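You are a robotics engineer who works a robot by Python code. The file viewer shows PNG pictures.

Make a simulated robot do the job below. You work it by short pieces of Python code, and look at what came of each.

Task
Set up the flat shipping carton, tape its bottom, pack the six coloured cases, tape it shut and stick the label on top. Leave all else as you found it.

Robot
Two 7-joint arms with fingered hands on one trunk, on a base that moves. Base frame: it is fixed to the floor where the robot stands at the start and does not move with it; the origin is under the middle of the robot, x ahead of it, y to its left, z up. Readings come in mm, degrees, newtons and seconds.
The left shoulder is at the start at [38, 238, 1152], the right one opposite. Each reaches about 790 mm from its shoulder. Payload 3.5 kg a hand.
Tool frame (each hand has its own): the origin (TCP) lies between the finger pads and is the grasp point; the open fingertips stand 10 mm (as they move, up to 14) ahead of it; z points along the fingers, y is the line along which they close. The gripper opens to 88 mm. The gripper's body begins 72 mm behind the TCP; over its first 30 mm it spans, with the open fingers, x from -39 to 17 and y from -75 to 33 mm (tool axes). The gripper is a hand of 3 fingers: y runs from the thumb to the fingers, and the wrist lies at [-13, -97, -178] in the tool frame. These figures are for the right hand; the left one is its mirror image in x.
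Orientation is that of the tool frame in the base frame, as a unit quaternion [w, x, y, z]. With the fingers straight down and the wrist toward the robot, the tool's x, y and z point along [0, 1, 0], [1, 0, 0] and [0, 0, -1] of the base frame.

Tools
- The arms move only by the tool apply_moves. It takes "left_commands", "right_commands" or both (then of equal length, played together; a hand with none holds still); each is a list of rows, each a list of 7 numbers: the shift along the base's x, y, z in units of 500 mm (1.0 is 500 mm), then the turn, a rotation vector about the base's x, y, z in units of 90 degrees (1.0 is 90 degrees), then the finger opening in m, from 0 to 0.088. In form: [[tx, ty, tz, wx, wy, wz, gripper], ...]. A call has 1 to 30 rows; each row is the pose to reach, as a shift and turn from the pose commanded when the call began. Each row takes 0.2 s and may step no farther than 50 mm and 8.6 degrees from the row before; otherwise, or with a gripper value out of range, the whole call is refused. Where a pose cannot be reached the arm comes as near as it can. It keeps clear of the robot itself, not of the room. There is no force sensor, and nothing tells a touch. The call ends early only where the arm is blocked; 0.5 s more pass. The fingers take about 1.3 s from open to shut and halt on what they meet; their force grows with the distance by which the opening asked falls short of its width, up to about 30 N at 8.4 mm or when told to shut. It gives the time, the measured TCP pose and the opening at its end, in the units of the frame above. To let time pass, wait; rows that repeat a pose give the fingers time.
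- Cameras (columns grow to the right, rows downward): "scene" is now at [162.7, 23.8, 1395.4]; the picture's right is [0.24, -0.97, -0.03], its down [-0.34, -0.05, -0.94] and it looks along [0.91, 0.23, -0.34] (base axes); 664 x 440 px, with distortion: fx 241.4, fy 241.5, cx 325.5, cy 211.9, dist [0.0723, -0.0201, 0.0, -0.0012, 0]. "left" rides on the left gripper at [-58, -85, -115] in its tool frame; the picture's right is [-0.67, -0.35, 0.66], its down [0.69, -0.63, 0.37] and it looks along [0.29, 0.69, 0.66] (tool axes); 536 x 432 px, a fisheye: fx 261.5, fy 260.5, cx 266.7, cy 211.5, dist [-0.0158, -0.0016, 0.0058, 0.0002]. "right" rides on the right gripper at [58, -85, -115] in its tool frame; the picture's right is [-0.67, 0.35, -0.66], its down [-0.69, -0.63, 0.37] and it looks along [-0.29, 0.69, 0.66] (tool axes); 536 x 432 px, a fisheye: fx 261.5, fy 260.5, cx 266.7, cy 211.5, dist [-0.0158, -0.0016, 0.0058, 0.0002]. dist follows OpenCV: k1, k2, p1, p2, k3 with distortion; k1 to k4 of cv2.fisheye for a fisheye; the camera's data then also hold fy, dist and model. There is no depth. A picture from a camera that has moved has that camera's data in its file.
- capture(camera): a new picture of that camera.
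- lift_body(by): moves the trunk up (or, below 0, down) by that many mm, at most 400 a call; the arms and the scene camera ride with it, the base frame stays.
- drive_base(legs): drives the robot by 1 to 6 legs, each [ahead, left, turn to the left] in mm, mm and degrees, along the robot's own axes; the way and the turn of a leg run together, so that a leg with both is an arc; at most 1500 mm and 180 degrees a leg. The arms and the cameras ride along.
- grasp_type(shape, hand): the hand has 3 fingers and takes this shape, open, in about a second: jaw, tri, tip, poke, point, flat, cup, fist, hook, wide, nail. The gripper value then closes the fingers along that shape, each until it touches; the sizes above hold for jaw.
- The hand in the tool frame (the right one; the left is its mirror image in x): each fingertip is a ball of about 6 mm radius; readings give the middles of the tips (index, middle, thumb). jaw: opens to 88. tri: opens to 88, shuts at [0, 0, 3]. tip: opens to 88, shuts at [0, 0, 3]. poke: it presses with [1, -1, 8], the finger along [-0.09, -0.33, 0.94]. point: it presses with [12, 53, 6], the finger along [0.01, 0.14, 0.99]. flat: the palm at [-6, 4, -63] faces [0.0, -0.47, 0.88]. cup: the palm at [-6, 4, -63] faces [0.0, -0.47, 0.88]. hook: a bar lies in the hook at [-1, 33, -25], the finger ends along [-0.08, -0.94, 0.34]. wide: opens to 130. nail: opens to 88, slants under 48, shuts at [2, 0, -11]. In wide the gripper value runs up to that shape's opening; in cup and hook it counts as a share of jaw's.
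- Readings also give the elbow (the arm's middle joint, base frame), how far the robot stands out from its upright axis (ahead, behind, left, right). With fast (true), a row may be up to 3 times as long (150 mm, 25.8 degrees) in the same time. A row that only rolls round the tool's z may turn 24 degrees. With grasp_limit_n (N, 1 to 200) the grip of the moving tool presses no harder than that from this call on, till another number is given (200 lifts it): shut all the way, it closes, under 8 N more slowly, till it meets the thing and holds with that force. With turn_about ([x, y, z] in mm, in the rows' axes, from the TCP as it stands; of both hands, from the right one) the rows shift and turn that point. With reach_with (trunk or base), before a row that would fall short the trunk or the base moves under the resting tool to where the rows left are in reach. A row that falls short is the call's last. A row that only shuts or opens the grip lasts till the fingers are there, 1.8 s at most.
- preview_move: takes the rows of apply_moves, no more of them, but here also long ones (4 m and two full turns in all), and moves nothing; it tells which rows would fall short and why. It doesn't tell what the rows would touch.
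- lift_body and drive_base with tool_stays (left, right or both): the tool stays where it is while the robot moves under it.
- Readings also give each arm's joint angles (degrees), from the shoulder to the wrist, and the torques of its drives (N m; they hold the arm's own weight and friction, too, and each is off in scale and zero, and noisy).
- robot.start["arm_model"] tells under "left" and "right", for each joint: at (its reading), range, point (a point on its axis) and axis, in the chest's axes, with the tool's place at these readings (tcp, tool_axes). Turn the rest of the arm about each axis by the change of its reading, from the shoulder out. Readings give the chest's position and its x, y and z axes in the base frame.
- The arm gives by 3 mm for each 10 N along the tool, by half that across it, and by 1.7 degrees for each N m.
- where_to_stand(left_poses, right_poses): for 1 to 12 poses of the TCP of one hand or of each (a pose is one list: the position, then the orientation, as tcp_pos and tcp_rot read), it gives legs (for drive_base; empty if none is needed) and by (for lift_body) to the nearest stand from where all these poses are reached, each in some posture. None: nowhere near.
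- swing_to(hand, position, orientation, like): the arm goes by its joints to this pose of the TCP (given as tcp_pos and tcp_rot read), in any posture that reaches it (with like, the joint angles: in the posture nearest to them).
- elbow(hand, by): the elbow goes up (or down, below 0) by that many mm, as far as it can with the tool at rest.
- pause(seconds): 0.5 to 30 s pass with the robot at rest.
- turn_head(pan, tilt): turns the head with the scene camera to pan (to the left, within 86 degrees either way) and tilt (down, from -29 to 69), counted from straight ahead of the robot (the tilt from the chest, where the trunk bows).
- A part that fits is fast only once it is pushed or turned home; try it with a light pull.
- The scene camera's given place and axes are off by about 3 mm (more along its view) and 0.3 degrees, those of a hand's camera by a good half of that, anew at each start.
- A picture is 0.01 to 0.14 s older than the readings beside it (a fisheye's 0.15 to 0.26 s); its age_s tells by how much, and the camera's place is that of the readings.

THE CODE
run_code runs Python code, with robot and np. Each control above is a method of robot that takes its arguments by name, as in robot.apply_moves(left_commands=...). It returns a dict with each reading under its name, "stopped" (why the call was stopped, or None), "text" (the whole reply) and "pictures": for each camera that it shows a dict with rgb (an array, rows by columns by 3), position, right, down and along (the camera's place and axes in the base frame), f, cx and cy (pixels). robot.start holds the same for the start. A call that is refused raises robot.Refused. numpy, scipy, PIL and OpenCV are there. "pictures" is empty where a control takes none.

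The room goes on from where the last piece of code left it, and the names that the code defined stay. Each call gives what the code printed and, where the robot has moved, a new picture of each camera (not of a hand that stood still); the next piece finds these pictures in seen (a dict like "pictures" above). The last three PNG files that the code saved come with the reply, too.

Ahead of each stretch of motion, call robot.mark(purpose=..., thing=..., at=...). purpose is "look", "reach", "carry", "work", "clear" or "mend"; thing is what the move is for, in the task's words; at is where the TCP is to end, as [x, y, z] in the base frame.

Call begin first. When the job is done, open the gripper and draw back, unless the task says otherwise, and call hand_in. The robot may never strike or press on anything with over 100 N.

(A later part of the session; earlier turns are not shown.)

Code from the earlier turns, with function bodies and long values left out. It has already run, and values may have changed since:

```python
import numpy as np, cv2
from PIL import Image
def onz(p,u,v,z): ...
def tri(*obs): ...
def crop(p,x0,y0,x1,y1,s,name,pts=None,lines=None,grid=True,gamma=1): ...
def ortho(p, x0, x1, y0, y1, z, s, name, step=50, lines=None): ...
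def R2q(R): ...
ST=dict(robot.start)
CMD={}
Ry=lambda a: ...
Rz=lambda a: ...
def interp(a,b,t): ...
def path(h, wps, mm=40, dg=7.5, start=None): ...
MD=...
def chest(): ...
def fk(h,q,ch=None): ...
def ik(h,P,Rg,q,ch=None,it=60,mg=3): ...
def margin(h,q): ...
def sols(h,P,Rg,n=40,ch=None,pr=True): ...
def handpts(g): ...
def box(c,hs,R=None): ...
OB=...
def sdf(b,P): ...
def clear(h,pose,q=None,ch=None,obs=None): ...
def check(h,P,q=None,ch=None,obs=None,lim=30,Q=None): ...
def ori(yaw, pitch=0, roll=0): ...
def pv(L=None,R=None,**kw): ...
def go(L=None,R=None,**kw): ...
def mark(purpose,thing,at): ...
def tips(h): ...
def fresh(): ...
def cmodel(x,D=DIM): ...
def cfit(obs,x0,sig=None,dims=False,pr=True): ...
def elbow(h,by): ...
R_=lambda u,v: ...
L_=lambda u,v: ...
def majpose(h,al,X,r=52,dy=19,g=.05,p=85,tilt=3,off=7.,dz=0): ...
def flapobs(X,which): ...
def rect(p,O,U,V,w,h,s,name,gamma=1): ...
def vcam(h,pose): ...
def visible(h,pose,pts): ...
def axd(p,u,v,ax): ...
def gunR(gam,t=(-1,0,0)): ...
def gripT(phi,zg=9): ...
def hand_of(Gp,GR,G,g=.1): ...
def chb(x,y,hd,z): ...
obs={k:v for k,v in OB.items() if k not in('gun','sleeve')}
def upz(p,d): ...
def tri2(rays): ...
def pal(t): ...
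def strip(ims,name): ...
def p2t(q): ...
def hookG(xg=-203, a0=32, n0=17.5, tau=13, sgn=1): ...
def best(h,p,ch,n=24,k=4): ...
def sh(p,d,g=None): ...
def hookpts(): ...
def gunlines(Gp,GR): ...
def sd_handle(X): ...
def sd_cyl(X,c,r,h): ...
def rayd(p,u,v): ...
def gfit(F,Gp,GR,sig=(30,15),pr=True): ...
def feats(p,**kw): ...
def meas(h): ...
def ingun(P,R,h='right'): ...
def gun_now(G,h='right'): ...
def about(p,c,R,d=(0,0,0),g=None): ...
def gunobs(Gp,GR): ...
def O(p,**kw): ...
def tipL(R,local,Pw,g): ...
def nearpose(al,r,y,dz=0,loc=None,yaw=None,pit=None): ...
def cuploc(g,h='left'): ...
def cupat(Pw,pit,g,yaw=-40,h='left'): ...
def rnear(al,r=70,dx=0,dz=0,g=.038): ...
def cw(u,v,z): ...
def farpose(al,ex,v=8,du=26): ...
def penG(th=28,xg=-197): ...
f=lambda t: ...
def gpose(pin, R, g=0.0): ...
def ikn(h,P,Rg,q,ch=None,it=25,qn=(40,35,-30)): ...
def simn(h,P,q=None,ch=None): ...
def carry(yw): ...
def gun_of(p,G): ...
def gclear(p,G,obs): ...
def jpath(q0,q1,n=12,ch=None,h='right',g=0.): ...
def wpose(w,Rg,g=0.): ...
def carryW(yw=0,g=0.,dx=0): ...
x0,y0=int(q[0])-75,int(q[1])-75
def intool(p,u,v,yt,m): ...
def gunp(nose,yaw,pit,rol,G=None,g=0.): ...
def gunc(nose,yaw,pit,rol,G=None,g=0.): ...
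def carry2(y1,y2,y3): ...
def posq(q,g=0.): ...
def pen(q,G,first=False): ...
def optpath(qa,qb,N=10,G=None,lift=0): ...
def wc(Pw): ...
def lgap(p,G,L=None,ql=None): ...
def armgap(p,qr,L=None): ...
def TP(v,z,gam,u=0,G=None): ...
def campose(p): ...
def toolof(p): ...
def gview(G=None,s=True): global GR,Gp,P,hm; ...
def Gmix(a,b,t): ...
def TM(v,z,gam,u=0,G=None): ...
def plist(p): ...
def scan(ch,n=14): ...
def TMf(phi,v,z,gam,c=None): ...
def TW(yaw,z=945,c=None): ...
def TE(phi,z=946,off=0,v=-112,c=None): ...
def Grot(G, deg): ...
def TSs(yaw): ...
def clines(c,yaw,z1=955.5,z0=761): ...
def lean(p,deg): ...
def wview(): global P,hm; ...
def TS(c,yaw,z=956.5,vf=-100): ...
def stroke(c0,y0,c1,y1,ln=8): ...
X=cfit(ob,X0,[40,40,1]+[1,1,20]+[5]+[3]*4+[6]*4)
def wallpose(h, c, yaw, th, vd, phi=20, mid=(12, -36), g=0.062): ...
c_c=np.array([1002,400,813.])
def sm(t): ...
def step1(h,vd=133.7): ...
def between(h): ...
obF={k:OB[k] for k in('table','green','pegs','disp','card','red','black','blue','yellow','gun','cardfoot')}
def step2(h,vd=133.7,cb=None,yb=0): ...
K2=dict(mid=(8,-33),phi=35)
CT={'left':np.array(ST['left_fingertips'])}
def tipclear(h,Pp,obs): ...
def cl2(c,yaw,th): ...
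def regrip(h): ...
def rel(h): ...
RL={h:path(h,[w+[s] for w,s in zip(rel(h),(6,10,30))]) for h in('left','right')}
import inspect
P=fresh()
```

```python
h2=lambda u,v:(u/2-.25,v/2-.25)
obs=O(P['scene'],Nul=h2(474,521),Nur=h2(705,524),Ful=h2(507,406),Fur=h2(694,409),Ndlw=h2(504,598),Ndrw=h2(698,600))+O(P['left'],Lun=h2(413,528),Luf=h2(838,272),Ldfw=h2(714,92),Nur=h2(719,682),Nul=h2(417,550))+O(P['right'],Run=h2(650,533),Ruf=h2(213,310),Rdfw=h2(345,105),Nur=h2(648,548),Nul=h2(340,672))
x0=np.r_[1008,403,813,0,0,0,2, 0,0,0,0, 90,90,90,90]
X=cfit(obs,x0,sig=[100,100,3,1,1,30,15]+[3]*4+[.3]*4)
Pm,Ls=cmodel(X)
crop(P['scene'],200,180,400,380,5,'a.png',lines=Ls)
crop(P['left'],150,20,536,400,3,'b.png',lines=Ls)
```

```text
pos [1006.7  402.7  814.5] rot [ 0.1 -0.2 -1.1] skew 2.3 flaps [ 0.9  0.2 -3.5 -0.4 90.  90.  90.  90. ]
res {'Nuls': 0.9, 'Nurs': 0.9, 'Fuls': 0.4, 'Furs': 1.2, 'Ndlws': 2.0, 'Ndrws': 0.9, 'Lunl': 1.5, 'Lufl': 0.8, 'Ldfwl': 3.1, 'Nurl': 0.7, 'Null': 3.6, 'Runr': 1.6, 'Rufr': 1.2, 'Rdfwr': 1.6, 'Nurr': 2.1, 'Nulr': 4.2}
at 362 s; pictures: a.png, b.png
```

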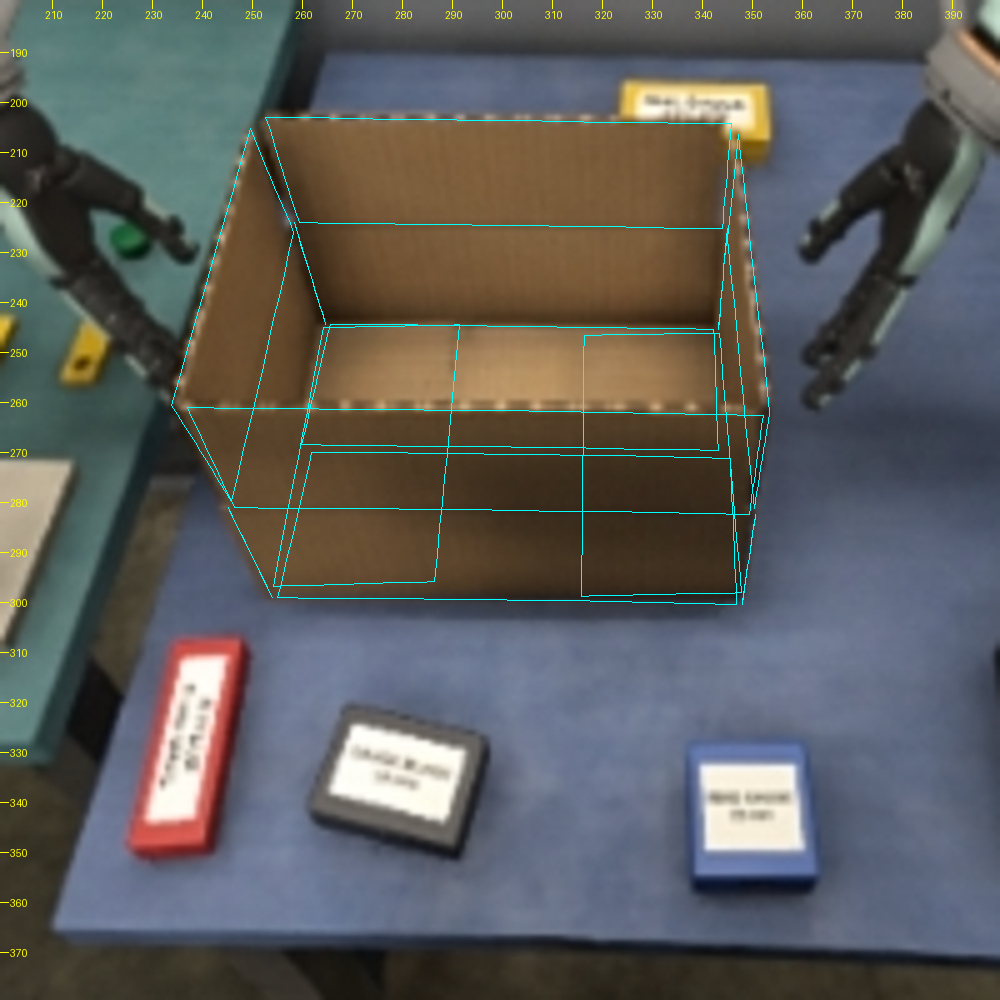

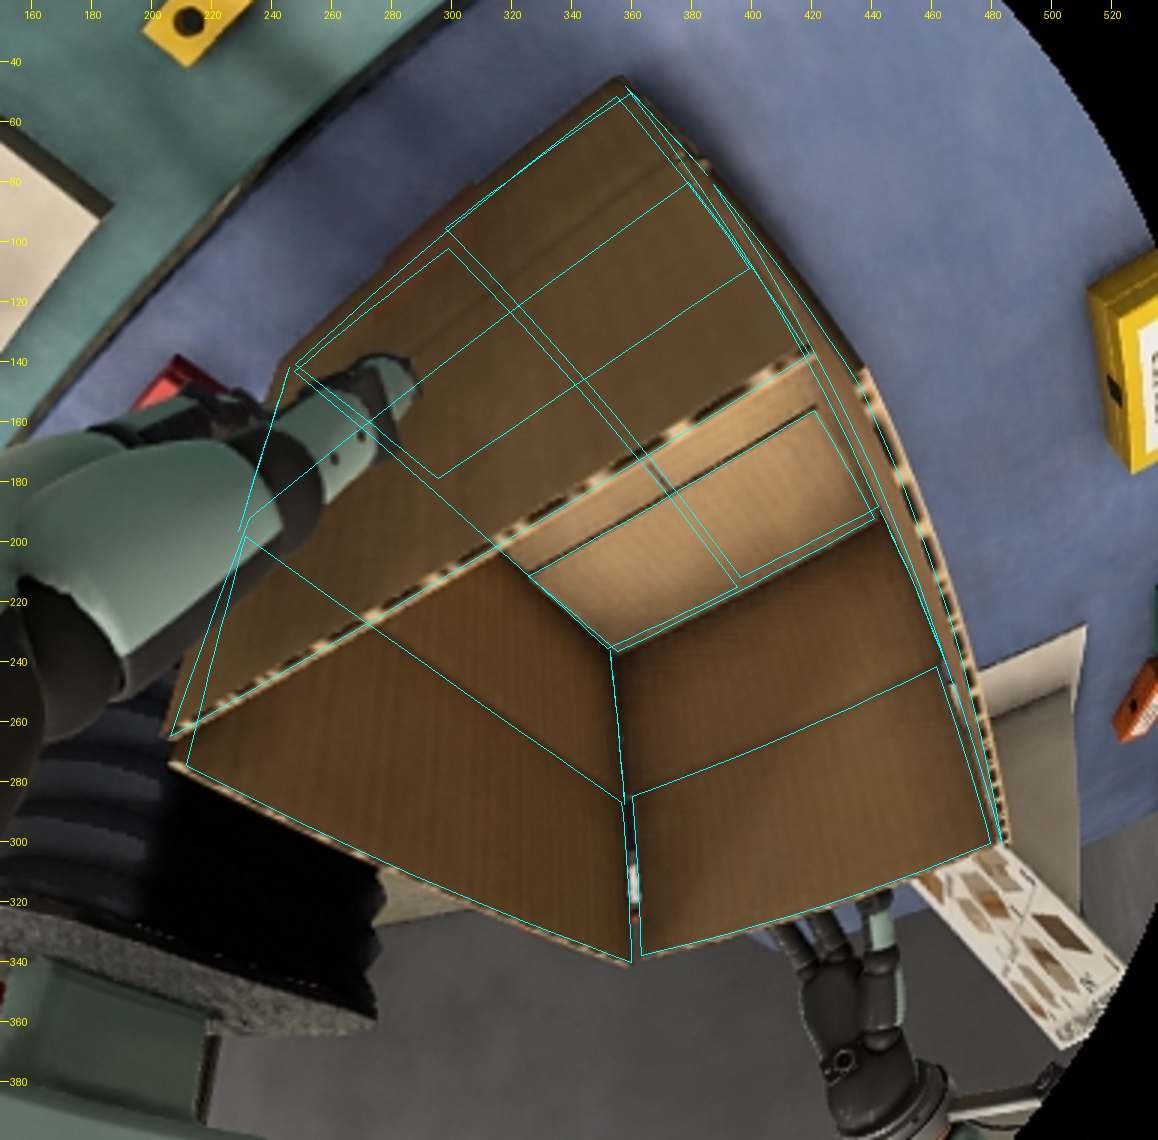

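```python
C0=np.array([X[0],X[1],0.]); cyaw=X[5]
S=P['scene']
ortho(S,750,920,490,600,782,5,'a.png',step=20)
ortho(S,760,880,380,510,787,6,'b.png',step=20)
ortho(S,750,860,220,330,791,6,'c.png',step=20)
f5=lambda u,v:(200+u/5-.5,180+v/5-.5)
for n,z,pts in (('red',782,[(170,640),(247,640),(210,848),(128,846)]),('black',787,[(345,706),(490,734),(461,845),(311,812)]),('blue',791,[(690,741),(806,742),(817,876),(693,875)])):
    Q=np.array([onz(S,*f5(*p),z) for p in pts]); print(n,Q[:,:2].round(1).tolist(),Q.mean(0).round(1))
```

```text
red [[888.1, 572.8], [887.4, 533.1], [792.5, 528.0], [794.1, 565.9]] [840.5 549.9 782. ]
black [[852.2, 475.4], [838.4, 402.1], [790.8, 411.3], [805.2, 483.1]] [821.6 443.  787. ]
blue [[833.5, 304.0], [833.3, 247.6], [777.4, 248.6], [777.5, 304.6]] [805.4 276.2 791. ]
at 362 s; pictures: a.png, b.png, c.png
```

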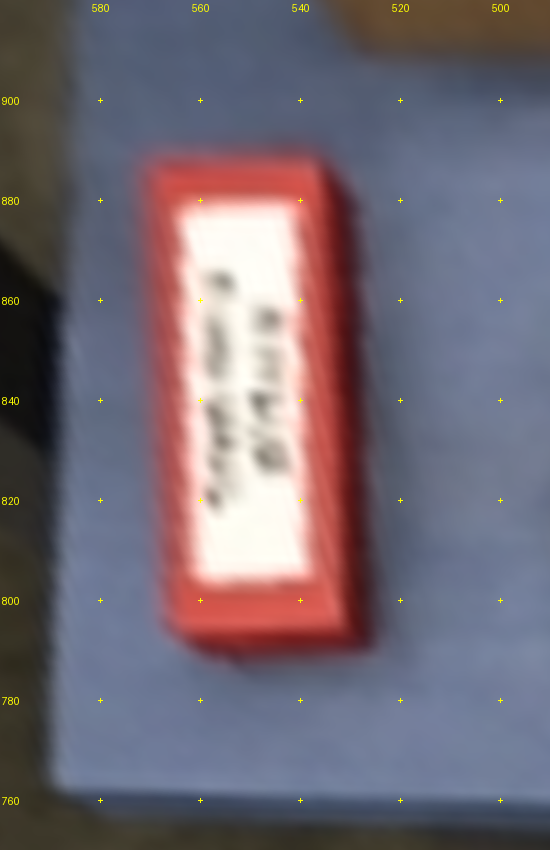

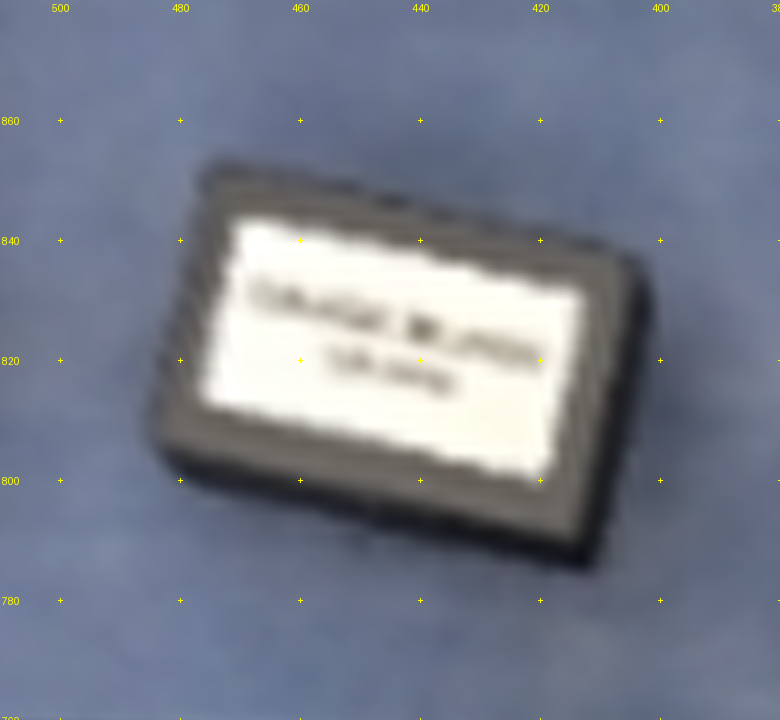

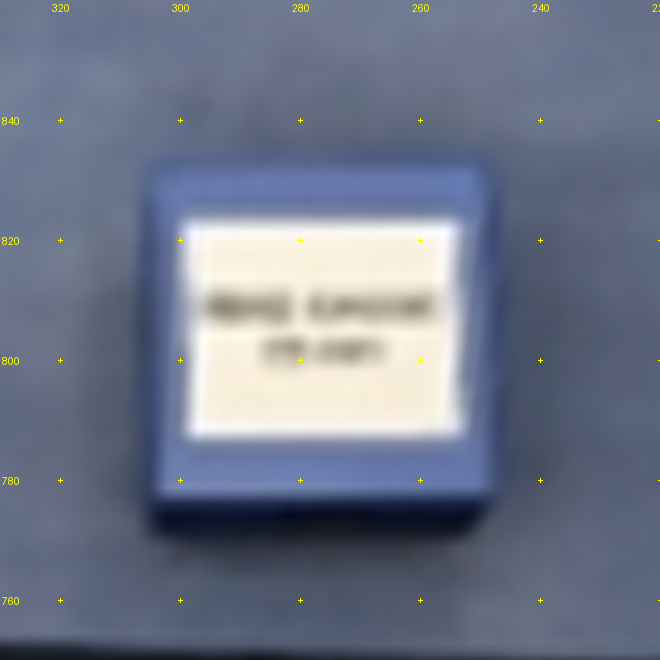

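```python
print(ST['chest position'],ST['chest axes'],ST['robot x, y, heading'],ST['stands out'],ST['trunk travel left (down, up)'])
print(MD['right']['rng'].T, MD['left']['rng'].T)
pts=fk('right',ST['right_joint angles'])[2]; print(pts.round())
def wts(h,p,R):
    r=robot.where_to_stand(**{h+'_poses':[[*map(float,p),*map(float,R2q(R))]]}); return r['text']
for nm,p,R in (('yellow',(1274,286,777),ori(0,8,0)),('green',(1302,5,775),ori(0,5,-25)),('green',(1302,5,775),ori(0,5,25)),('orange',(1290,-95,775),ori(0,5,-45)),('orange',(1290,-95,775),ori(0,5,45))):
    print(nm,(np.array(p)+R.apply([-13,-97,-178])).round(),wts('right',p,R)); print('   L',wts('left',p,R))
```

```text
[512.9, 330.7, 1209.8] [[0.9968, -0.0003, -0.0795], [0.0003, 1.0, -0.0002], [0.0795, 0.0002, 0.9968]] [514.7, 337.0, -0.1] [604.0, 236.0, 508.0, 458.0] [-286.0, 168.0]
[[ -66.  -23. -147.    2. -164. -164. -172.]
 [ 170.  147.  147.  144.  164.  164.  172.]] [[ -66.  -23. -147.    2. -164. -164. -172.]
 [ 170.  147.  147.  144.  164.  164.  172.]]
[[ 549.  156. 1208.]
 [ 568.   92. 1216.]
 [ 636.   41. 1186.]
 [ 813.  -55. 1117.]
 [ 897.  -11. 1106.]
 [1035.  126. 1103.]
 [1018.  160. 1063.]]
yellow [1153.  273.  940.] legs: [[0.0, 0.0, 15.0]]
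by: -200.0
   L legs: [[75.0, -75.0, 0.0]]
by: -200.0
green [1190.   65.  934.] legs: [[75.0, -75.0, 0.0]]
by: -200.0
   L legs: [[75.0, -150.0, 0.0], [0.0, 0.0, -30.0]]
by: -200.0
green [1190.  -78.  923.] legs: [[75.0, -150.0, 0.0]]
by: -200.0
   L legs: [[75.0, -75.0, 0.0], [0.0, 0.0, -60.0]]
by: -200.0
orange [1178.   15.  904.] legs: [[75.0, -75.0, 0.0]]
by: -200.0
   L legs: [[75.0, -150.0, 0.0], [0.0, 0.0, -30.0]]
by: -200.0
orange [1178. -224.  885.] legs: [[75.0, -150.0, 0.0]]
by: -200.0
   L legs: [[0.0, -525.0, 0.0], [0.0, 0.0, -30.0]]
by: -200.0
at 362 s; pictures: scene
```

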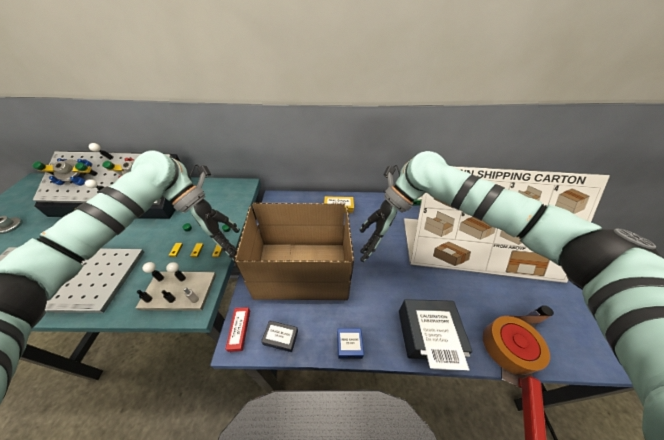

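```python
def chm(x,y,hd,z):
    d=1209.8-z; R=(Rz(hd)*Ry(4.56+d*.0583)).as_matrix(); return np.array([x,y,0])+Rz(hd).apply([-1.8+d*.266,-3,z]),R
print(chm(514.7,337,-.1,1209.8),chest())
OP={k:OB[k] for k in('table','green','pegs','greenbits','disp','card','wall','cardfoot')}
OP['gun']=box((765,-98,790),(155,68,32),Rz(-24))
OP['carton']=box((C0[0],C0[1],858),(94,133,97),Rz(cyaw))
def bestq(h,pose,ch,obs,n=14,skip=('table',)):
    S=sols(h,pose[0],pose[1],n=n,ch=ch,pr=False); out=[]
    for q in S:
        c=clear(h,pose,q,ch,obs); k=min((k for k in c if k not in skip),key=lambda k:c[k][0]); out.append((c[k][0],k,c[k][1],margin(h,q),q))
    return sorted(out,key=lambda o:-min(o[0],o[3]*3))
import time; t0=time.time()
for bx,by_,hd,z in ((550,300,-45,1210),(550,300,-60,1210),(550,300,-45,1110),(550,300,-60,1110),(585,260,-45,1110),(585,260,-60,1150),(550,300,-75,1110)):
    ch=chm(bx,by_,hd,z); print((bx,by_,hd,z),'sh',fk('left',np.zeros(7),ch)[2][1].round())
    for roll in(-20,-35,-50):
        pose=[np.array([1290,-105,776.]),ori(0,0,roll),.06]; o=bestq('left',pose,ch,OP)
        if o: print('   roll',roll,[(round(a[0]),a[1],a[2],round(a[3])) for a in o[:2]],o[0][4].round(),fk('left',o[0][4],ch)[2][3].round())
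print(time.time()-t0)
```

```text
(array([ 512.9,  334. , 1209.8]), array([[ 1. ,  0. ,  0.1],
       [-0. ,  1. , -0. ],
       [-0.1,  0. ,  1. ]])) (array([ 512.9,  330.7, 1209.8]), array([[ 1. ,  0. ,  0.1],
       [-0. ,  1. ,  0. ],
       [-0.1, -0. ,  1. ]]))
(550, 300, -45, 1210) sh [ 741.  442. 1208.]
(550, 300, -60, 1210) sh [ 772.  388. 1208.]
(550, 300, -45, 1110) sh [ 760.  424. 1105.]
(550, 300, -60, 1110) sh [ 785.  365. 1105.]
   roll -20 [(-45, 'card', 'fore', 32), (-49, 'card', 'fore', 10)] [ 69.  45. -60.  34.  60. -52. 100.] [1037.  195. 1020.]
   roll -35 [(-29, 'card', 'fore', 5), (-43, 'card', 'fore', 5)] [  56.   48.  -41.   47. -159.   43.  -96.] [1046.  244.  984.]
   roll -50 [(-24, 'card', 'fore', 10), (-27, 'card', 'fore', 38)] [  86.   50. -137.   50.   -9.  -21. -125.] [1051.  194. 1077.]
(585, 260, -45, 1110) sh [ 795.  384. 1105.]
   roll -20 [(-45, 'card', 'fore', 29), (-46, 'card', 'fore', 3)] [ 75.  27. -58.  31.  52. -55.  99.] [1037.  198. 1012.]
   roll -35 [(-27, 'card', 'fore', 4), (-37, 'card', 'fore', 36)] [  67.   35.  -56.   45. -160.   43.  -91.] [1057.  249.  991.]
   roll -50 [(-9, 'card', 'fore', 3), (-16, 'carton', 'fore', 27)] [  83.   39. -113.   49.   10.  -21. -169.] [1074.  237. 1051.]
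(585, 260, -60, 1150) sh [ 815.  334. 1146.]
   roll -20 [(-43, 'card', 'fore', 3), (-46, 'card', 'fore', 41)] [  56.   49.  -55.   52. -161.   57.  -97.] [1079.  215. 1032.]
   roll -35 [(-27, 'card', 'fore', 3), (-40, 'card', 'fore', 4)] [  58.   57.  -74.   59. -161.   37.  -60.] [1097.  239. 1055.]
   roll -50 [(-5, 'card', 'fore', 5), (-10, 'card', 'fore', 3)] [  62.   58.  -92.   60.   -1.  -28. -167.] [1100.  239. 1065.]
(550, 300, -75, 1110) sh [ 794.  302. 1105.]
   roll -20 [(-42, 'card', 'fore', 57), (-49, 'card', 'fore', 45)] [ 36.  58. -13.  59.  46. -68. 102.] [1056.  219.  970.]
   roll -35 [(-28, 'carton', 'upper', 57), (-35, 'card', 'fore', 54)] [ 29.  65. -21.  66.  43. -47. 115.] [1070.  258.  983.]
   roll -50 [(-13, 'card', 'fore', 3), (-15, 'carton', 'fore', 23)] [ 61.  79. -99.  68. 161.  27.  16.] [1089.  217. 1081.]
15.654788970947266
at 362 s; pictures: none, as the robot has not moved
```

```python
from scipy.optimize import minimize
def bodyq(h,q,ch,g,rf=48.):
    p,R,pts,_=fk(h,q,ch); Pn,r,tag=handpts(g); Pn=Pn*([-1,1,1] if h=='left' else 1); Pn=Pn@R.T+p
    F=np.linspace(pts[5],pts[3],14); U=np.linspace(pts[3],pts[1],8)
    return p,R,np.vstack([Pn,F,U]),np.r_[r,np.full(14,rf),np.full(8,56.)],tag+['fore']*14+['upper']*8
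def optgrasp(h,cen,dy,obs,x0,bnds,g=.056,maxroll=60,maxp=15):
    rg=MD[h]['rng']; sc=np.r_[[50]*7,100,100,50,100,20]
    def un(x): x=x*sc; return x[:7],chm(*x[7:11]),x[11]
    def cons(x):
        q,ch,t=un(x); p,R,B,r,tag=bodyq(h,q,ch,g); out=[]
        for n,b in obs.items():
            d=sdf(b,B)-r
            if n in('table','cardfoot'): out+=[(d[30:].min()-t)/20,(d[:30].min()-3)/20]
            else: out+=[(d[:55].min()-t)/20,(d[55:69].min()-t)/20,(d[69:].min()-t)/20]
        out+=[(dy-abs(p[1]-cen[1]))/20,(np.sin(np.radians(maxp))-abs(R[2,1]))*5,(np.sin(np.radians(10))-abs(R[1,1]))*5,(-R[2,2]-np.cos(np.radians(maxroll)))*5]
        return np.array(out)
    def eq(x):
        q,ch,t=un(x); p=fk(h,q,ch)[0]; return np.array([p[0]-cen[0],p[2]-cen[2]])/20
    b=[(a+8,c-8) for a,c in rg]+bnds+[(-100,60)]; b=[(a/s,c/s) for (a,c),s in zip(b,sc)]; b[3]=(15/50,b[3][1])
    s=minimize(lambda x:-x[11],np.r_[x0,-20]/sc,method='SLSQP',bounds=b,constraints=[{'type':'ineq','fun':cons},{'type':'eq','fun':eq}],options={'maxiter':60})
    x=s.x*sc; q,ch,t=un(s.x); p,R,B,r,tag=bodyq(h,q,ch,g)
    print(h,'ok' if s.success else 'no',round(cons(s.x).min(),2),'t',round(t),'q',q.round(),'base',x[7:11].round(),'p',p.round(),'z',R[:,2].round(2),'y',R[:,1].round(2),'elb',fk(h,q,ch)[2][3].round())
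    return x
t0=time.time()
bn=[(480,585),(240,400),(-75,0),(1000,1370)]
xa=optgrasp('left',(1290,-125,776),30,OP,[62,58,-92,60,40,-40,120,585,260,-60,1150],bn)
xb=optgrasp('left',(1290,-125,776),30,OP,[62,58,-92,60,-100,30,-60,585,260,-60,1150],bn)
xc=optgrasp('left',(1290,-125,776),20,OP,[62,58,-92,60,40,-40,120,585,260,-60,1150],bn,maxroll=50)
print(time.time()-t0)
```

```text
left no -0.0 t -22 q [ 80.  49. -56.  60.  67. -72.  99.] base [ 585.  240.  -49. 1015.] p [1290. -147.  776.] z [-0.1 -0.3 -0.9] y [ 1.  -0.2 -0. ] elb [1107.  203.  955.]
left no -0.0 t -45 q [  90.   59.  -77.   39. -144.   98. -130.] base [ 575.  273.  -69. 1004.] p [1290. -155.  776.] z [-0.1  0.1 -1. ] y [ 1.   0.2 -0.1] elb [1079.   79.  996.]
left no -0.01 t 17 q [  78.   36. -114.   30.  137.    9.   46.] base [ 585.  334.  -53. 1114.] p [1290. -105.  776.] z [-0.1 -0.8 -0.6] y [ 1.  -0.2  0.1] elb [1053.  242. 1023.]
11.502780675888062
at 362 s; pictures: none, as the robot has not moved
```

```python
def optgrasp(h,cen,dy,obs,x0,bnds,g=.056,maxroll=60,maxp=15,maxy=10,pr=True,q4=20):
    rg=MD[h]['rng']; sc=np.r_[[30]*7,100,100,30,100,20]
    def un(x): x=x*sc; return x[:7],chm(*x[7:11]),x[11]
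    def cons(x):
        q,ch,t=un(x); p,R,B,r,tag=bodyq(h,q,ch,g); out=[]
        for n,b in obs.items():
            d=sdf(b,B)-r
            if n in('table','cardfoot'): out+=list((d[30:55:2]-t)/20)+list((d[:30:5]-3)/20)
            elif n in('card','carton'): out+=list((d[30:]-t)/20)
            else: out+=[(d.min()-t)/20]
        s=np.sin(np.radians([maxp,maxy]))
        out+=[(dy-(p[1]-cen[1]))/20,(dy+(p[1]-cen[1]))/20,(s[0]-R[2,1])*5,(s[0]+R[2,1])*5,(s[1]-R[1,1])*5,(s[1]+R[1,1])*5,(-R[2,2]-np.cos(np.radians(maxroll)))*5]
        return np.array(out)
    def eq(x):
        q,ch,t=un(x); p=fk(h,q,ch)[0]; return np.array([p[0]-cen[0],p[2]-cen[2]])/20
    b=[(a+10,c-10) for a,c in rg]+bnds+[(-100,60)]; b[3]=(q4,b[3][1]); b=[(a/s,c/s) for (a,c),s in zip(b,sc)]
    s=minimize(lambda x:-x[11]*.3,np.r_[x0,-20]/sc,method='SLSQP',bounds=b,constraints=[{'type':'ineq','fun':cons},{'type':'eq','fun':eq}],options={'maxiter':80,'ftol':1e-4})
    x=s.x*sc; q,ch,t=un(s.x); p,R,B,r,tag=bodyq(h,q,ch,g)
    if pr: print(h,'ok' if s.success else 'no',round(cons(s.x).min(),2),'t',round(t),'q',q.round(),'base',x[7:11].round(),'p',p.round(),'z',(R[:,2]*100).round(),'y',(R[:,1]*100).round(),'elb',fk(h,q,ch)[2][3].round())
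    return x
t0=time.time()
xs=[78,36,-114,30,137,9,46,585,334,-53,1114]
ch=chm(*xs[7:]); 
for q in sols('left',np.array([1290,-105,776.]),ori(0,0,-50),ch=ch,pr=False)[:0]: pass
x1=optgrasp('left',(1290,-125,776),25,OP,xs,bn,maxroll=55)
x2=optgrasp('left',(1290,-125,776),25,OP,[83,39,-113,49,10,-21,-160,585,260,-45,1110],bn,maxroll=55)
x3=optgrasp('left',(1290,-125,776),25,OP,[70,45,-80,50,70,-30,110,585,260,-55,1110],bn,maxroll=55)
x4=optgrasp('left',(1290,-125,776),25,OP,x3[:11],[(480,550),(240,400),(-75,0),(1100,1370)],maxroll=55)
print(time.time()-t0)
```

```text
left ok -0.0 t 36 q [  83.   83. -106.   89.  154.   31.    3.] base [ 585.  240.  -59. 1039.] p [1290. -100.  776.] z [ -6. -76. -64.] y [ 98. -17.  12.] elb [1138.  266. 1057.]
left no -0.0 t 36 q [  81.   84. -104.   86.   -8.  -31. -162.] base [ 585.  279.  -64. 1040.] p [1290. -100.  776.] z [ -6. -76. -65.] y [ 98. -17.  12.] elb [1139.  267. 1057.]
left no -1.38 t 0 q [ 73.  74. -72.  84.  70. -48. 124.] base [ 585.  266.  -62. 1024.] p [1213. -157.  749.] z [-28. -52. -81.] y [ 96. -18. -22.] elb [1137.  233. 1000.]
left ok -0.0 t -41 q [  60.   52. -119.   20.  104.  -13.  104.] base [ 499.  240.  -74. 1176.] p [1290. -138.  776.] z [  8. -50. -86.] y [99. 10.  3.] elb [ 978.   99. 1064.]
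15.053368091583252
at 362 s; pictures: none, as the robot has not moved
```

```python
def ring(cx,cy,z,r): return [[cx+r*np.cos(a),cy+r*np.sin(a),z] for a in np.linspace(0,2*np.pi,25)]
def rect(cx,cy,z,a,b): return [[cx+a,cy+b,z],[cx+a,cy-b,z],[cx-a,cy-b,z],[cx-a,cy+b,z],[cx+a,cy+b,z]]
Lr=[rect(514.7,337,z,150,150) for z in(700,800,900,1000,1100)]
crop(P['left'],80,240,330,432,5,'a.png',gamma=.5,lines=Lr)
crop(P['right'],250,240,480,432,5,'b.png',gamma=.5,lines=Lr)
print(P['scene']['position'],P['left']['position'],P['right']['position'])
for u,v in((327,391),(270,392),(388,392),(220,438),(436,438)):
    print([onz(S,u,v,z).round().tolist() for z in(800,900,1000,1100)])
```

```text
[ 628.2  331.4 1418.1] [1092.4  615.8 1049. ] [1089.6  186.7 1048.1]
[[712.0, 330.0, 800.0], [698.0, 330.0, 900.0], [685.0, 330.0, 1000.0], [671.0, 331.0, 1100.0]]
[[711.0, 445.0, 800.0], [698.0, 427.0, 900.0], [684.0, 409.0, 1000.0], [671.0, 390.0, 1100.0]]
[[711.0, 206.0, 800.0], [698.0, 227.0, 900.0], [684.0, 247.0, 1000.0], [671.0, 267.0, 1100.0]]
[[647.0, 525.0, 800.0], [644.0, 494.0, 900.0], [641.0, 462.0, 1000.0], [638.0, 431.0, 1100.0]]
[[647.0, 132.0, 800.0], [644.0, 164.0, 900.0], [641.0, 196.0, 1000.0], [638.0, 229.0, 1100.0]]
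at 362 s; pictures: a.png, b.png
```

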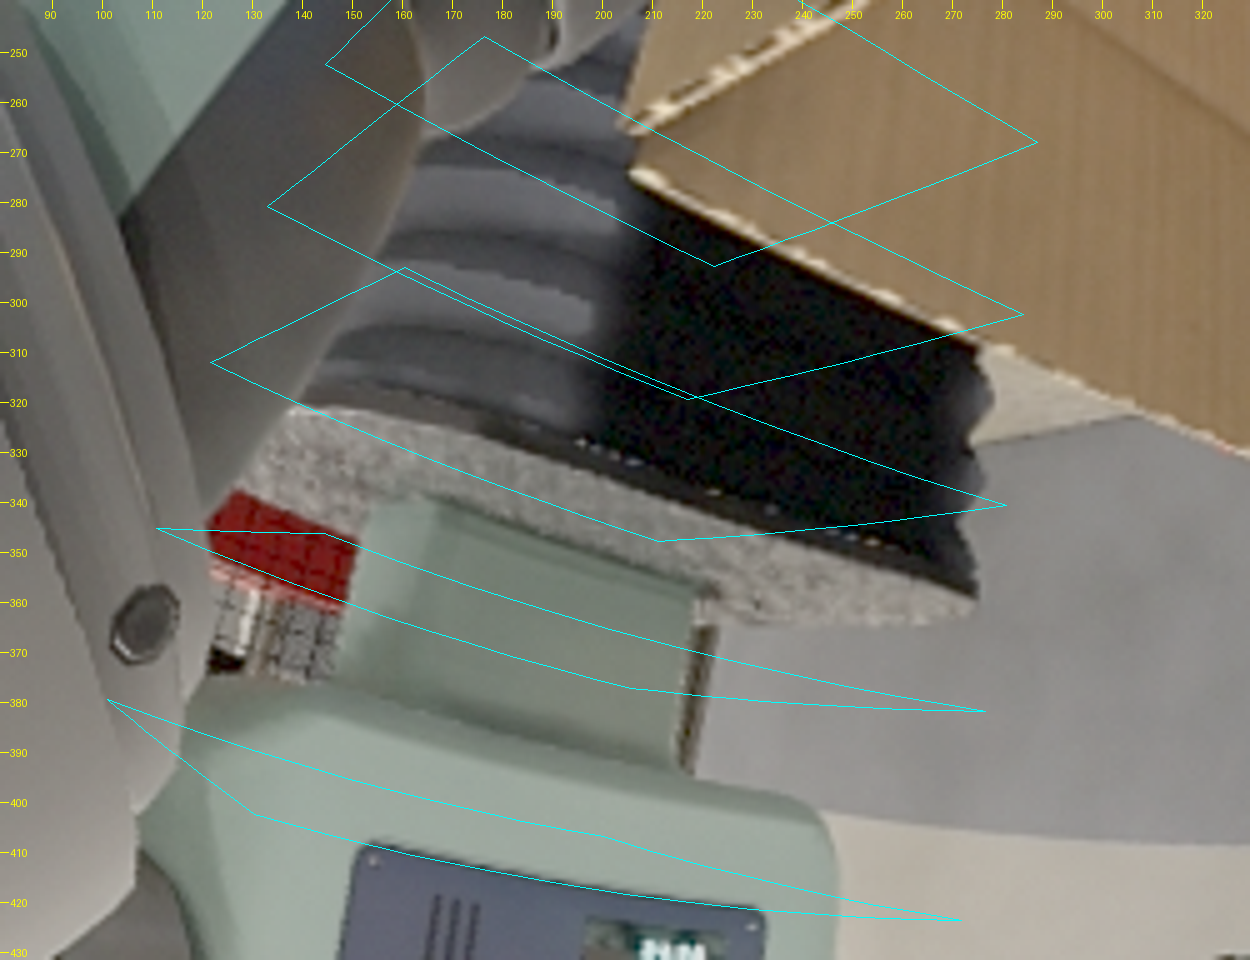

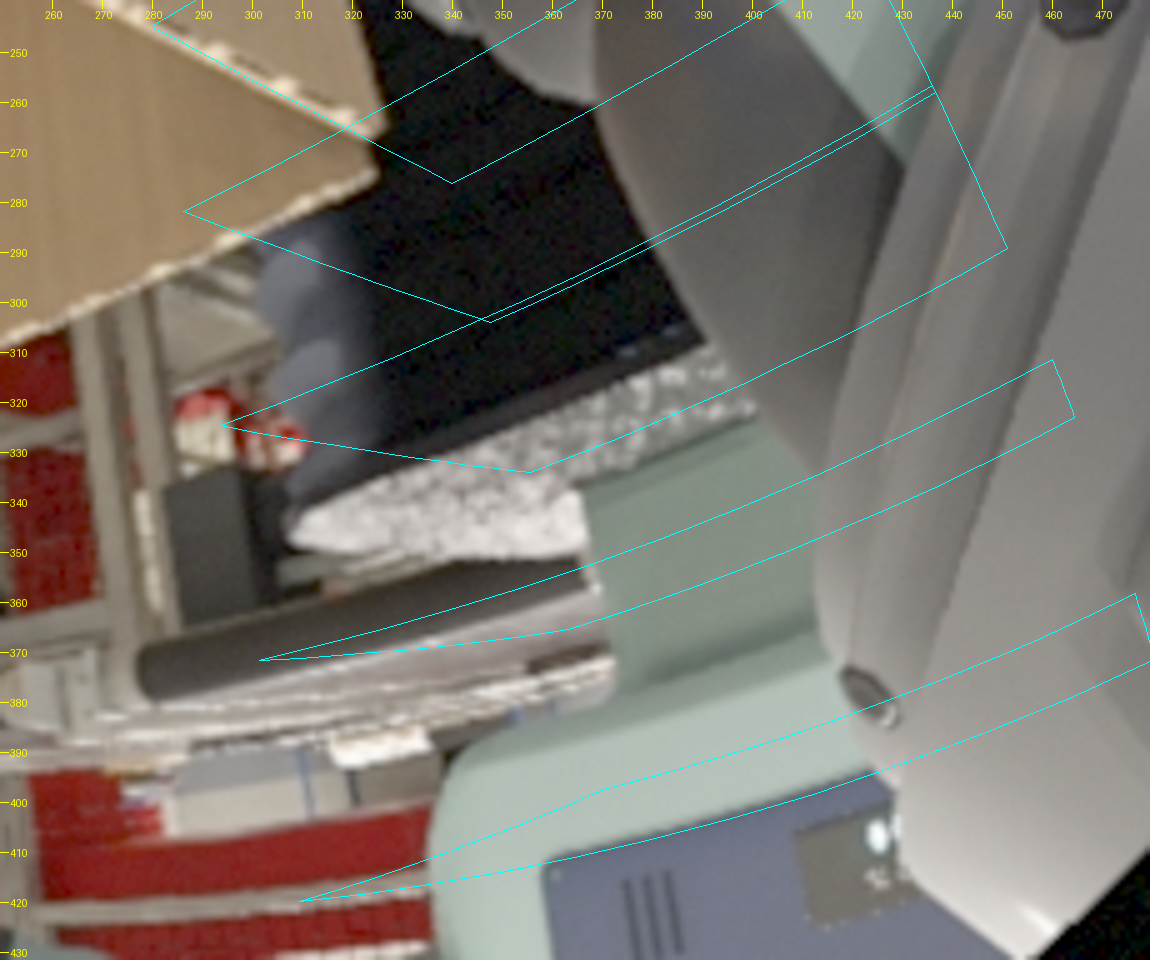

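```python
t0=time.time()
for xm,zm in((535,1000),(535,1100),(535,1170),(515,1100)):
    x0=list(x1[:11]); x0[7]=xm; x0[10]=max(zm,1050)
    xx=optgrasp('left',(1290,-125,776),28,OP,x0,[(480,xm),(215,400),(-90,0),(zm,1370)],maxroll=55)
print(time.time()-t0)
```

```text
left ok -0.0 t 32 q [  77.   88. -103.   79.  132.   21.   34.] base [ 535.  237.  -63. 1033.] p [1290.  -97.  776.] z [ -8. -79. -61.] y [ 98. -17.   9.] elb [1090.  252. 1049.]
left no -0.01 t 26 q [ 57.  60. -90.  41.  96.  18.  70.] base [ 535.  296.  -66. 1129.] p [1290.  -97.  776.] z [ -9. -81. -57.] y [ 98. -17.   9.] elb [1050.  235. 1030.]
left ok -0.0 t -41 q [  63.   71. -137.   45.  154.    6.   42.] base [ 493.  233.  -82. 1171.] p [1290. -103.  776.] z [  3. -37. -93.] y [ 99. -14.   9.] elb [1005.   85. 1125.]
left ok -0.0 t -41 q [  35.   80. -101.   40.  136.   -6.   46.] base [ 480.  215.  -90. 1185.] p [1290.  -97.  776.] z [ -1. -25. -97.] y [ 98. -17.   4.] elb [ 999.   78. 1121.]
8.025818824768066
at 362 s; pictures: none, as the robot has not moved
```

```python
def swivel(h,pose,ch,obs,q0,g=None,rf=48.,steps=14,skip=('table','cardfoot')):
    # scan null space, return best clearance posture
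    q,e=ik(h,pose[0],pose[1],q0,ch); res=[]
    if e>5e-3: return None
    def ev_(q):
        p,R,B,r,tag=bodyq(h,q,ch,pose[2],rf); c={}
        for n,b in obs.items():
            if n in skip: continue
            d=sdf(b,B)-r; i=d.argmin(); c[n]=(d[i],tag[i])
        k=min(c,key=lambda k:c[k][0]); return (round(c[k][0]),k,c[k][1],round(margin(h,q)),q.round(),fk(h,q,ch)[2][3].round())
    res.append(ev_(q))
    for sg in(1,-1):
        qq=q.copy(); nprev=None
        for i in range(steps):
            p,R,pts,axs=fk(h,qq,ch); J=np.vstack([np.cross(axs,p-pts).T/300,axs.T]); n=np.linalg.svd(J)[2][-1]
            n=n*(sg*np.sign(n[2]) if nprev is None else np.sign(n@nprev)); nprev=n
            qq,e=ik(h,pose[0],pose[1],qq+n*12,ch)
            if e>5e-3: break
            (res.append if sg>0 else (lambda a:res.insert(0,a)))(ev_(qq))
    return res
def bs(res): return None if not res else max(res,key=lambda a:min(a[0],a[3]*2))
for st in((535,280,-65,1100),(535,280,-65,1060)):
    ch=chm(*st); print(st,fk('left',np.zeros(7),ch)[2][1].round())
    qo=[57,60,-90,41,96,18,70]
    for nm,p,R in(('orange',(1290,-100,776),ori(-8,0,-52)),('orange',(1290,-100,776),ori(-8,-10,-48)),('green',(1302,5,776),ori(-5,-10,-10)),('green',(1302,5,776),ori(-5,-10,-20)),('green',(1302,5,776),ori(-5,-8,-30)),('yellow',(1274,286,777),ori(0,-10,0)),('yellow',(1274,286,777),ori(0,-5,15))):
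        r=swivel('left',[np.array(p,float),R,.06],ch,OP,qo); print('  ',nm,bs(r))
```

```text
(535, 280, -65, 1100) [ 776.  322. 1094.]
   orange (24, 'card', 'fore', 24, array([ 60.,  70., -85.,  56., 140.,   9.,  29.]), array([1072.,  250., 1037.]))
   orange (24, 'card', 'fore', 15, array([ 68.,  67., -99.,  44.,  16.,  14., 157.]), array([1068.,  224., 1047.]))
   green (20, 'card', 'fore', 56, array([ 50.,  72., -47.,  58.,  82., -63.,  82.]), array([1075.,  279., 1035.]))
   green (38, 'wall', 'mid', 49, array([ 72.,  81., -98.,  62., 102., -29.,  78.]), array([1082.,  272., 1101.]))
   green (38, 'wall', 'mid', 19, array([  86.,   80., -128.,   66.,  136.,   -4.,   49.]), array([1080.,  258., 1126.]))
   yellow (50, 'carton', 'fore', 34, array([-32., 113., -15.,  89.,  87., -27.,  89.]), array([1052.,  402., 1186.]))
   yellow (35, 'carton', 'fore', 22, array([  84.,  107., -125.,   95.,   72.,  -52.,  105.]), array([1061.,  390., 1173.]))
(535, 280, -65, 1060) [ 780.  313. 1053.]
   orange (27, 'card', 'fore', 15, array([ 72.,  78., -97.,  67., 149.,  13.,  25.]), array([1085.,  253., 1044.]))
   orange (18, 'carton', 'upper', 17, array([ 66.,  76., -82.,  57., 147., -11.,  29.]), array([1084.,  254., 1028.]))
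   green (23, 'card', 'fore', 64, array([ 58.,  82., -59.,  66.,  90., -62.,  86.]), array([1087.,  286., 1039.]))
   green (38, 'wall', 'mid', 35, array([  88.,   87., -112.,   70.,  105.,  -29.,   80.]), array([1085.,  274., 1102.]))
   green (38, 'wall', 'mid', 22, array([  93.,   88., -125.,   74.,  102.,  -10.,   80.]), array([1084.,  281., 1111.]))
   yellow (48, 'carton', 'fore', 26, array([ 12., 121., -58.,  96.,  94., -24.,  83.]), array([1042.,  391., 1183.]))
   yellow (35, 'carton', 'fore', 23, array([-20., 124., -25.,  97.,  83., -41., 103.]), array([1048.,  355., 1184.]))
at 362 s; pictures: none, as the robot has not moved
```

```python
for h in('left','right'): print(h,CMD[h][0].round(),CMD[h][1].as_matrix().T.round(2).tolist(),ST[h+'_joint angles'])
def walls(X):
    Pm,_=cmodel(X); W={}
    for w,(a,b) in (('N','rl'),('F','rl'),('L','nf'),('R','nf')):
        p0,p1=Pm[w+'u'+a+'w'],Pm[w+'u'+b+'w']; e=(p1-p0); ln=np.linalg.norm(e); e/=ln
        for nm,q0,q1 in(('w',(p0+p1)/2-[0,0,100],(p0+p1)/2),('f',(p0+p1)/2,(Pm[w+'u'+a]+Pm[w+'u'+b])/2)):
            d=q1-q0; hh=np.linalg.norm(d); d/=hh; n=np.cross(e,d); n/=np.linalg.norm(n); d=np.cross(n,e)
            W[w+nm]=((q0+q1)/2,np.array([ln/2,hh/2,1.8]),np.stack([e,d,n],1))
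    return W
WL=walls(X)
def hclear(h,pose,obs,lim=25):
    c=clear(h,pose,None,None,obs); return {k:(round(v[0]),v[1]) for k,v in c.items() if v[0]<lim}
for nm,u,v,z,p,r,g in(('red',-30,58,789,-26,0,.042),('red',-26,58,789,-24,0,.042),('black',26,58,787,-12,0,.056),('black',24,58,787,-14,0,.056),('green',-27,-55,787,-25,-20,.036),('orange',29,-38,787,-12,-30,.044),('yellow',5,-45,818,-14,0,.061)):
    print(nm,hclear('left',[cw(u,v,z),ori(cyaw,p,r),g],WL))
print('blue',hclear('right',[cw(20,45,815),ori(cyaw,-12,0),.061],WL))
```

```text
left [995. 526. 968.] [[-0.92, 0.0, 0.39], [-0.38, 0.26, -0.89], [-0.1, -0.97, -0.24]] [47.3, 51.2, -34.0, 77.9, 146.4, -117.5, 165.3]
right [995. 274. 968.] [[0.92, 0.0, -0.39], [-0.38, -0.26, -0.89], [-0.1, 0.97, -0.24]] [61.3, 44.6, -55.9, 81.7, 140.2, -92.0, 164.7]
red {'Nf': (7, 'wrist'), 'Lf': (14, 'wrist')}
red {'Nf': (5, 'wrist'), 'Lf': (14, 'wrist')}
black {'Nf': (11, 'wrist'), 'Fw': (5, 'mid'), 'Ff': (10, 'palm'), 'Lf': (13, 'wrist')}
black {'Nf': (16, 'wrist'), 'Fw': (6, 'mid'), 'Ff': (10, 'palm'), 'Lf': (14, 'wrist')}
green {'Nf': (0, 'wrist')}
orange {'Nf': (8, 'wrist'), 'Fw': (4, 'mid'), 'Ff': (14, 'palm'), 'Lf': (9, 'wrist')}
yellow {'Nf': (15, 'cam'), 'Fw': (24, 'mid'), 'Rf': (5, 'cam')}
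blue {'Nf': (21, 'wrist'), 'Fw': (10, 'index'), 'Ff': (14, 'mid'), 'Lf': (4, 'cam')}
at 362 s; pictures: none, as the robot has not moved
```

```python
print(CT)
OP['carton']=box((C0[0],C0[1],858),(94,135,97),Rz(cyaw))
Rred=ori(-87.5,-8,0); Rblue=ori(0,-12,0)
def mid(a,b,t): return interp([np.zeros(3),a,0],[np.zeros(3),b,0],t)[1]
L=path('left',[((965,548,1005),mid(CMD['left'][1],Rred,.22),.062),((900,556,985),mid(CMD['left'][1],Rred,.6),.06),((842,553,890),Rred,.058)])
R_=path('right',[((965,250,1005),mid(CMD['right'][1],Rblue,.2),.062),((890,225,1000),mid(CMD['right'][1],Rblue,.55),.07),((805,235,900),Rblue,.075)])
for h,Pp in(('left',L),('right',R_)):
    Q=check(h,Pp,obs=OP,lim=60); print(tipclear(h,Pp,OP)); print(Q[::4].round())
print(pv(L,R_))
```

```text
{'left': array([[-16. ,  75.2, -15.9],
       [  7.4,  85.3, -11.3],
       [-44.5,  33.5, -28.1]]), 'right': array([[ 16. ,  75.2, -15.9],
       [ -7.4,  85.3, -11.3],
       [ 44.5,  33.5, -28.1]])}
left n 24 ik err 1.007 @ 23 margin 3 qend [  69.   90. -124.  141.  161.   53.  169.]
  clear: {'pegs': (56, 'thumb', 21), 'carton': (-10, 'mid', 0)}
{'carton': 14}
[[  48.   56.  -38.   81.  148. -111.  169.]
 [  73.   80.  -84.  100.  161.  -71.  169.]
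 [  97.   87. -123.  119.  161.  -36.  169.]
 [ 107.   90. -144.  135.  161.   -6.  169.]
 [  97.   91. -144.  141.  161.   22.  169.]
 [  91.   95. -144.  141.  161.   42.  169.]]
right n 18 ik err 0.002 @ 1 margin 4 qend [  55.   44.  -76.  140.   78. -125.  145.]
  clear: {'carton': (3, 'index', 0)}
{'carton': 11}
[[  63.   45.  -56.   83.  140.  -95.  163.]
 [  67.   51.  -57.   95.  136. -103.  158.]
 [  67.   55.  -57.  112.  126. -108.  152.]
 [  63.   52.  -61.  128.  108. -113.  149.]
 [  57.   46.  -72.  139.   84. -123.  146.]]
left hand would fall short: row 6, 7, 8, 9, 10, 11, 12, 13, 14, 15, 16, 17, 18, 19, 20, 21, 22, 23, 24 (row 6: joint 5, 7 at its end (1 is at the shoulder); short by 6.0 mm and 6.0 degrees; another posture of the arm reaches the last pose; with reach_with the robot looks for a place from which the rows are in reach)
left fingertips at the last pose, as now bent (base frame): [[830.0, 475.0, 895.0], [853.0, 471.0, 887.0], [799.0, 513.0, 914.0]]
right fingertips at the last pose, as now bent (base frame): [[882.0, 250.0, 900.0], [890.0, 227.0, 893.0], [843.0, 280.0, 921.0]]
at 362 s; pictures: scene
```

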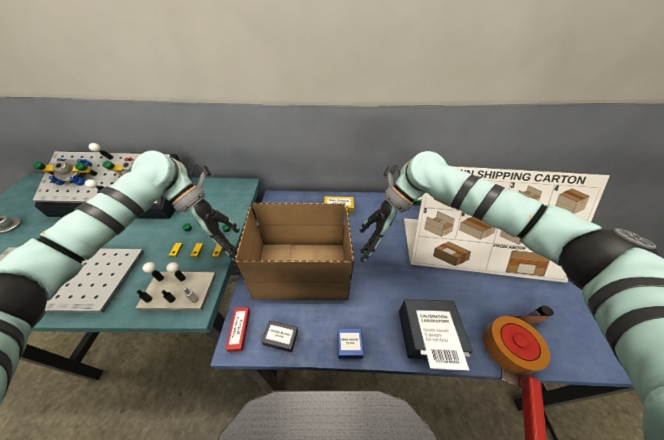

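```python
ch=chest()
for nm,p,R in(('red grasp -87',(841.5,551,779),Rred),('red place',cw(-30,58,789),ori(0,-26)),('black grasp',(822,445,780),ori(-11.5,-10)),('black place',cw(26,58,787),ori(0,-13)),('red col',cw(0,-76,785),ori(-90,-8))):
    print(nm); best('left',[np.array(p,float),R,.05],ch,n=30,k=6)
print('blue'); best('right',[np.array([805,276,782.]),Rblue,.05],ch,n=30,k=6)
print('blue pl'); best('right',[cw(20,40,815),Rblue,.05],ch,n=30,k=6)
```

```text
red grasp -87
     [   4.   31.  -13.  109.   90. -105.  -31.] m 35 elb [581. 717. 945.]
     [ 13.  51. -33. 110.  91. -79. -31.] m 34 elb [ 621.  789. 1011.]
     [  80.   62. -127.  110.  101.   -9.  -41.] m 20 elb [ 795.  767. 1210.]
     [  5.  -7.  17. 109. 143. 148.  26.] m 16 elb [582. 543. 908.]
     [   6.   37.  -18.  109. -150.   98.   90.] m 14 elb [590. 741. 962.]
     [  87.   57. -138.  110.   11.    2.   48.] m 9 elb [ 815.  742. 1227.]
red place
     [ 64.  40. -83.  86.  81. -74.  87.] m 58 elb [ 821.  691. 1108.]
     [  35.   20.  -32.   85.   62. -109.   73.] m 43 elb [735. 640. 973.]
     [  27.   -5.   -2.   84.   35. -117.   50.] m 18 elb [692. 530. 940.]
     [ 29.   9. -18.  85. 154. 116. 167.] m 5 elb [710. 591. 948.]
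     [ 102.   23. -144.   85.  102.  -22.   85.] m 3 elb [ 873.  565. 1246.]
     [  48.   35.  -58.   86. -161.   92. -152.] m 3 elb [ 782.  687. 1040.]
black grasp
     [  80.   38. -124.  124.   39.  -76.  145.] m 20 elb [ 850.  665. 1164.]
     [  58.   47. -100.  124.   41.  -85.  124.] m 20 elb [ 791.  729. 1093.]
     [-16. -14. -16. 122.  15. -94.  19.] m 9 elb [479. 490. 925.]
     [  95.   25. -140.  123.   34.  -68.  166.] m 6 elb [ 872.  582. 1212.]
     [   7.   28.  -44.  123.  153.   99. -169.] m 3 elb [586. 695. 935.]
     [  22.   41.  -60.  124.  161.   96. -147.] m 3 elb [659. 739. 980.]
black place
     [ 52.  35. -64.  81.  60. -77.  82.] m 58 elb [ 795.  681. 1053.]
     [  76.   38. -102.   81.   68.  -54.   96.] m 45 elb [ 848.  663. 1152.]
     [ 30.   2. -10.  80.  29. -96.  48.] m 25 elb [708. 561. 947.]
     [  78.   37. -105.   81. -139.   52. -110.] m 25 elb [ 851.  659. 1159.]
     [  92.   30. -129.   81. -127.   35.  -91.] m 18 elb [ 870.  609. 1210.]
     [  62.   38.  -79.   81. -154.   69. -130.] m 10 elb [ 818.  683. 1093.]
red col
     [ 74.  22. -93.  60. -82.  46. 117.] m 45 elb [ 852.  587. 1114.]
     [ 62.  20. -71.  60. 104. -61. -32.] m 43 elb [ 830.  594. 1068.]
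     [  60.   19.  -65.   60. -115.   65.  113.] m 42 elb [ 823.  592. 1056.]
     [  77.   21. -100.   60.  129.  -42.  -43.] m 35 elb [ 857.  580. 1128.]
     [  87.   18. -120.   59.  -39.   32.  103.] m 27 elb [ 867.  552. 1165.]
     [  96.    9. -142.   59. -155.  -31.  -90.] m 5 elb [ 866.  506. 1193.]
blue
     [  35.   31.  -75.  120.   49. -114.  124.] m 24 elb [721. -23. 979.]
     [  19.   24.  -60.  119.  142.  116. -151.] m 21 elb [647.  -3. 935.]
     [-17. -16. -30. 117. 122.  95. 164.] m 7 elb [473. 189. 932.]
     [  91.   18. -127.  119.   56.  -78.  168.] m 4 elb [ 870.  109. 1185.]
     [  44.   33.  -84.  120.  161.  110. -119.] m 3 elb [ 759.  -22. 1010.]
blue pl
     [ 72.  -3. -74.  46.  64. -78.  93.] m 20 elb [ 822.  196. 1089.]
     [  77.   -2.  -85.   46. -148.   73. -125.] m 16 elb [ 830.  199. 1108.]
     [ 102.  -13. -143.   45.  129.  -40.   88.] m 4 elb [ 819.  265. 1190.]
     [ 53. -20. -20.  45.  14. -87.  70.] m 3 elb [ 757.  238. 1031.]
at 362 s; pictures: none, as the robot has not moved
```

```python
Rblk=ori(-11.5,-11,0)
L=path('left',[((965,550,1008),mid(CMD['left'][1],Rblk,.2),.062),((880,530,1000),mid(CMD['left'][1],Rblk,.55),.062),((802,452,890),Rblk,.062)])
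R_=path('right',[((965,250,1008),mid(CMD['right'][1],Rblue,.2),.062),((890,215,1000),mid(CMD['right'][1],Rblue,.55),.062),((820,175,940),Rblue,.062)])
for h,Pp in(('left',L),('right',R_)):
    Q=check(h,Pp,obs=OP,lim=60); print(tipclear(h,Pp,OP),tipclear(h,Pp[3:],OP)); print(Q[::4].round())
print(pv(L,R_))
```

```text
left n 18 ik err 0.002 @ 6 margin 3 qend [  -2.    3.  -26.  141.   47. -139.   63.]
  clear: {'carton': (-4, 'mid', 0)}
{'pegs': 56, 'carton': -19} {'pegs': 56, 'carton': -19}
[[  48.   52.  -34.   79.  147. -121.  163.]
 [  48.   57.  -32.   93.  145. -128.  154.]
 [  42.   58.  -27.  114.  134. -132.  145.]
 [  34.   49.  -29.  131.  114. -138.  136.]
 [  18.   32.  -36.  141.   78. -143.  108.]]
right n 18 ik err 0.062 @ 17 margin 3 qend [  23.   32.  -32.  141.   96. -161.  127.]
  clear: {'carton': (3, 'index', 0)}
{'carton': 27} {'carton': 44}
[[  63.   45.  -56.   83.  140.  -95.  163.]
 [  67.   51.  -57.   95.  137. -104.  158.]
 [  66.   56.  -56.  113.  126. -108.  151.]
 [  62.   58.  -57.  129.  111. -113.  144.]
 [  30.   38.  -34.  141.  107. -161.  142.]]
right hand would fall short: row 18 (row 18: joint 4 at its end (1 is at the shoulder); short by 11.0 mm and 6.0 degrees; the last pose is in reach with the trunk moved by 50.0 mm; with reach_with the robot looks for a place from which the rows are in reach)
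left fingertips at the last pose, as now bent (base frame): [[875.0, 422.0, 891.0], [884.0, 443.0, 882.0], [831.0, 400.0, 912.0]]
right fingertips at the last pose, as now bent (base frame): [[897.0, 190.0, 940.0], [905.0, 167.0, 933.0], [858.0, 220.0, 961.0]]
at 362 s; pictures: scene
```

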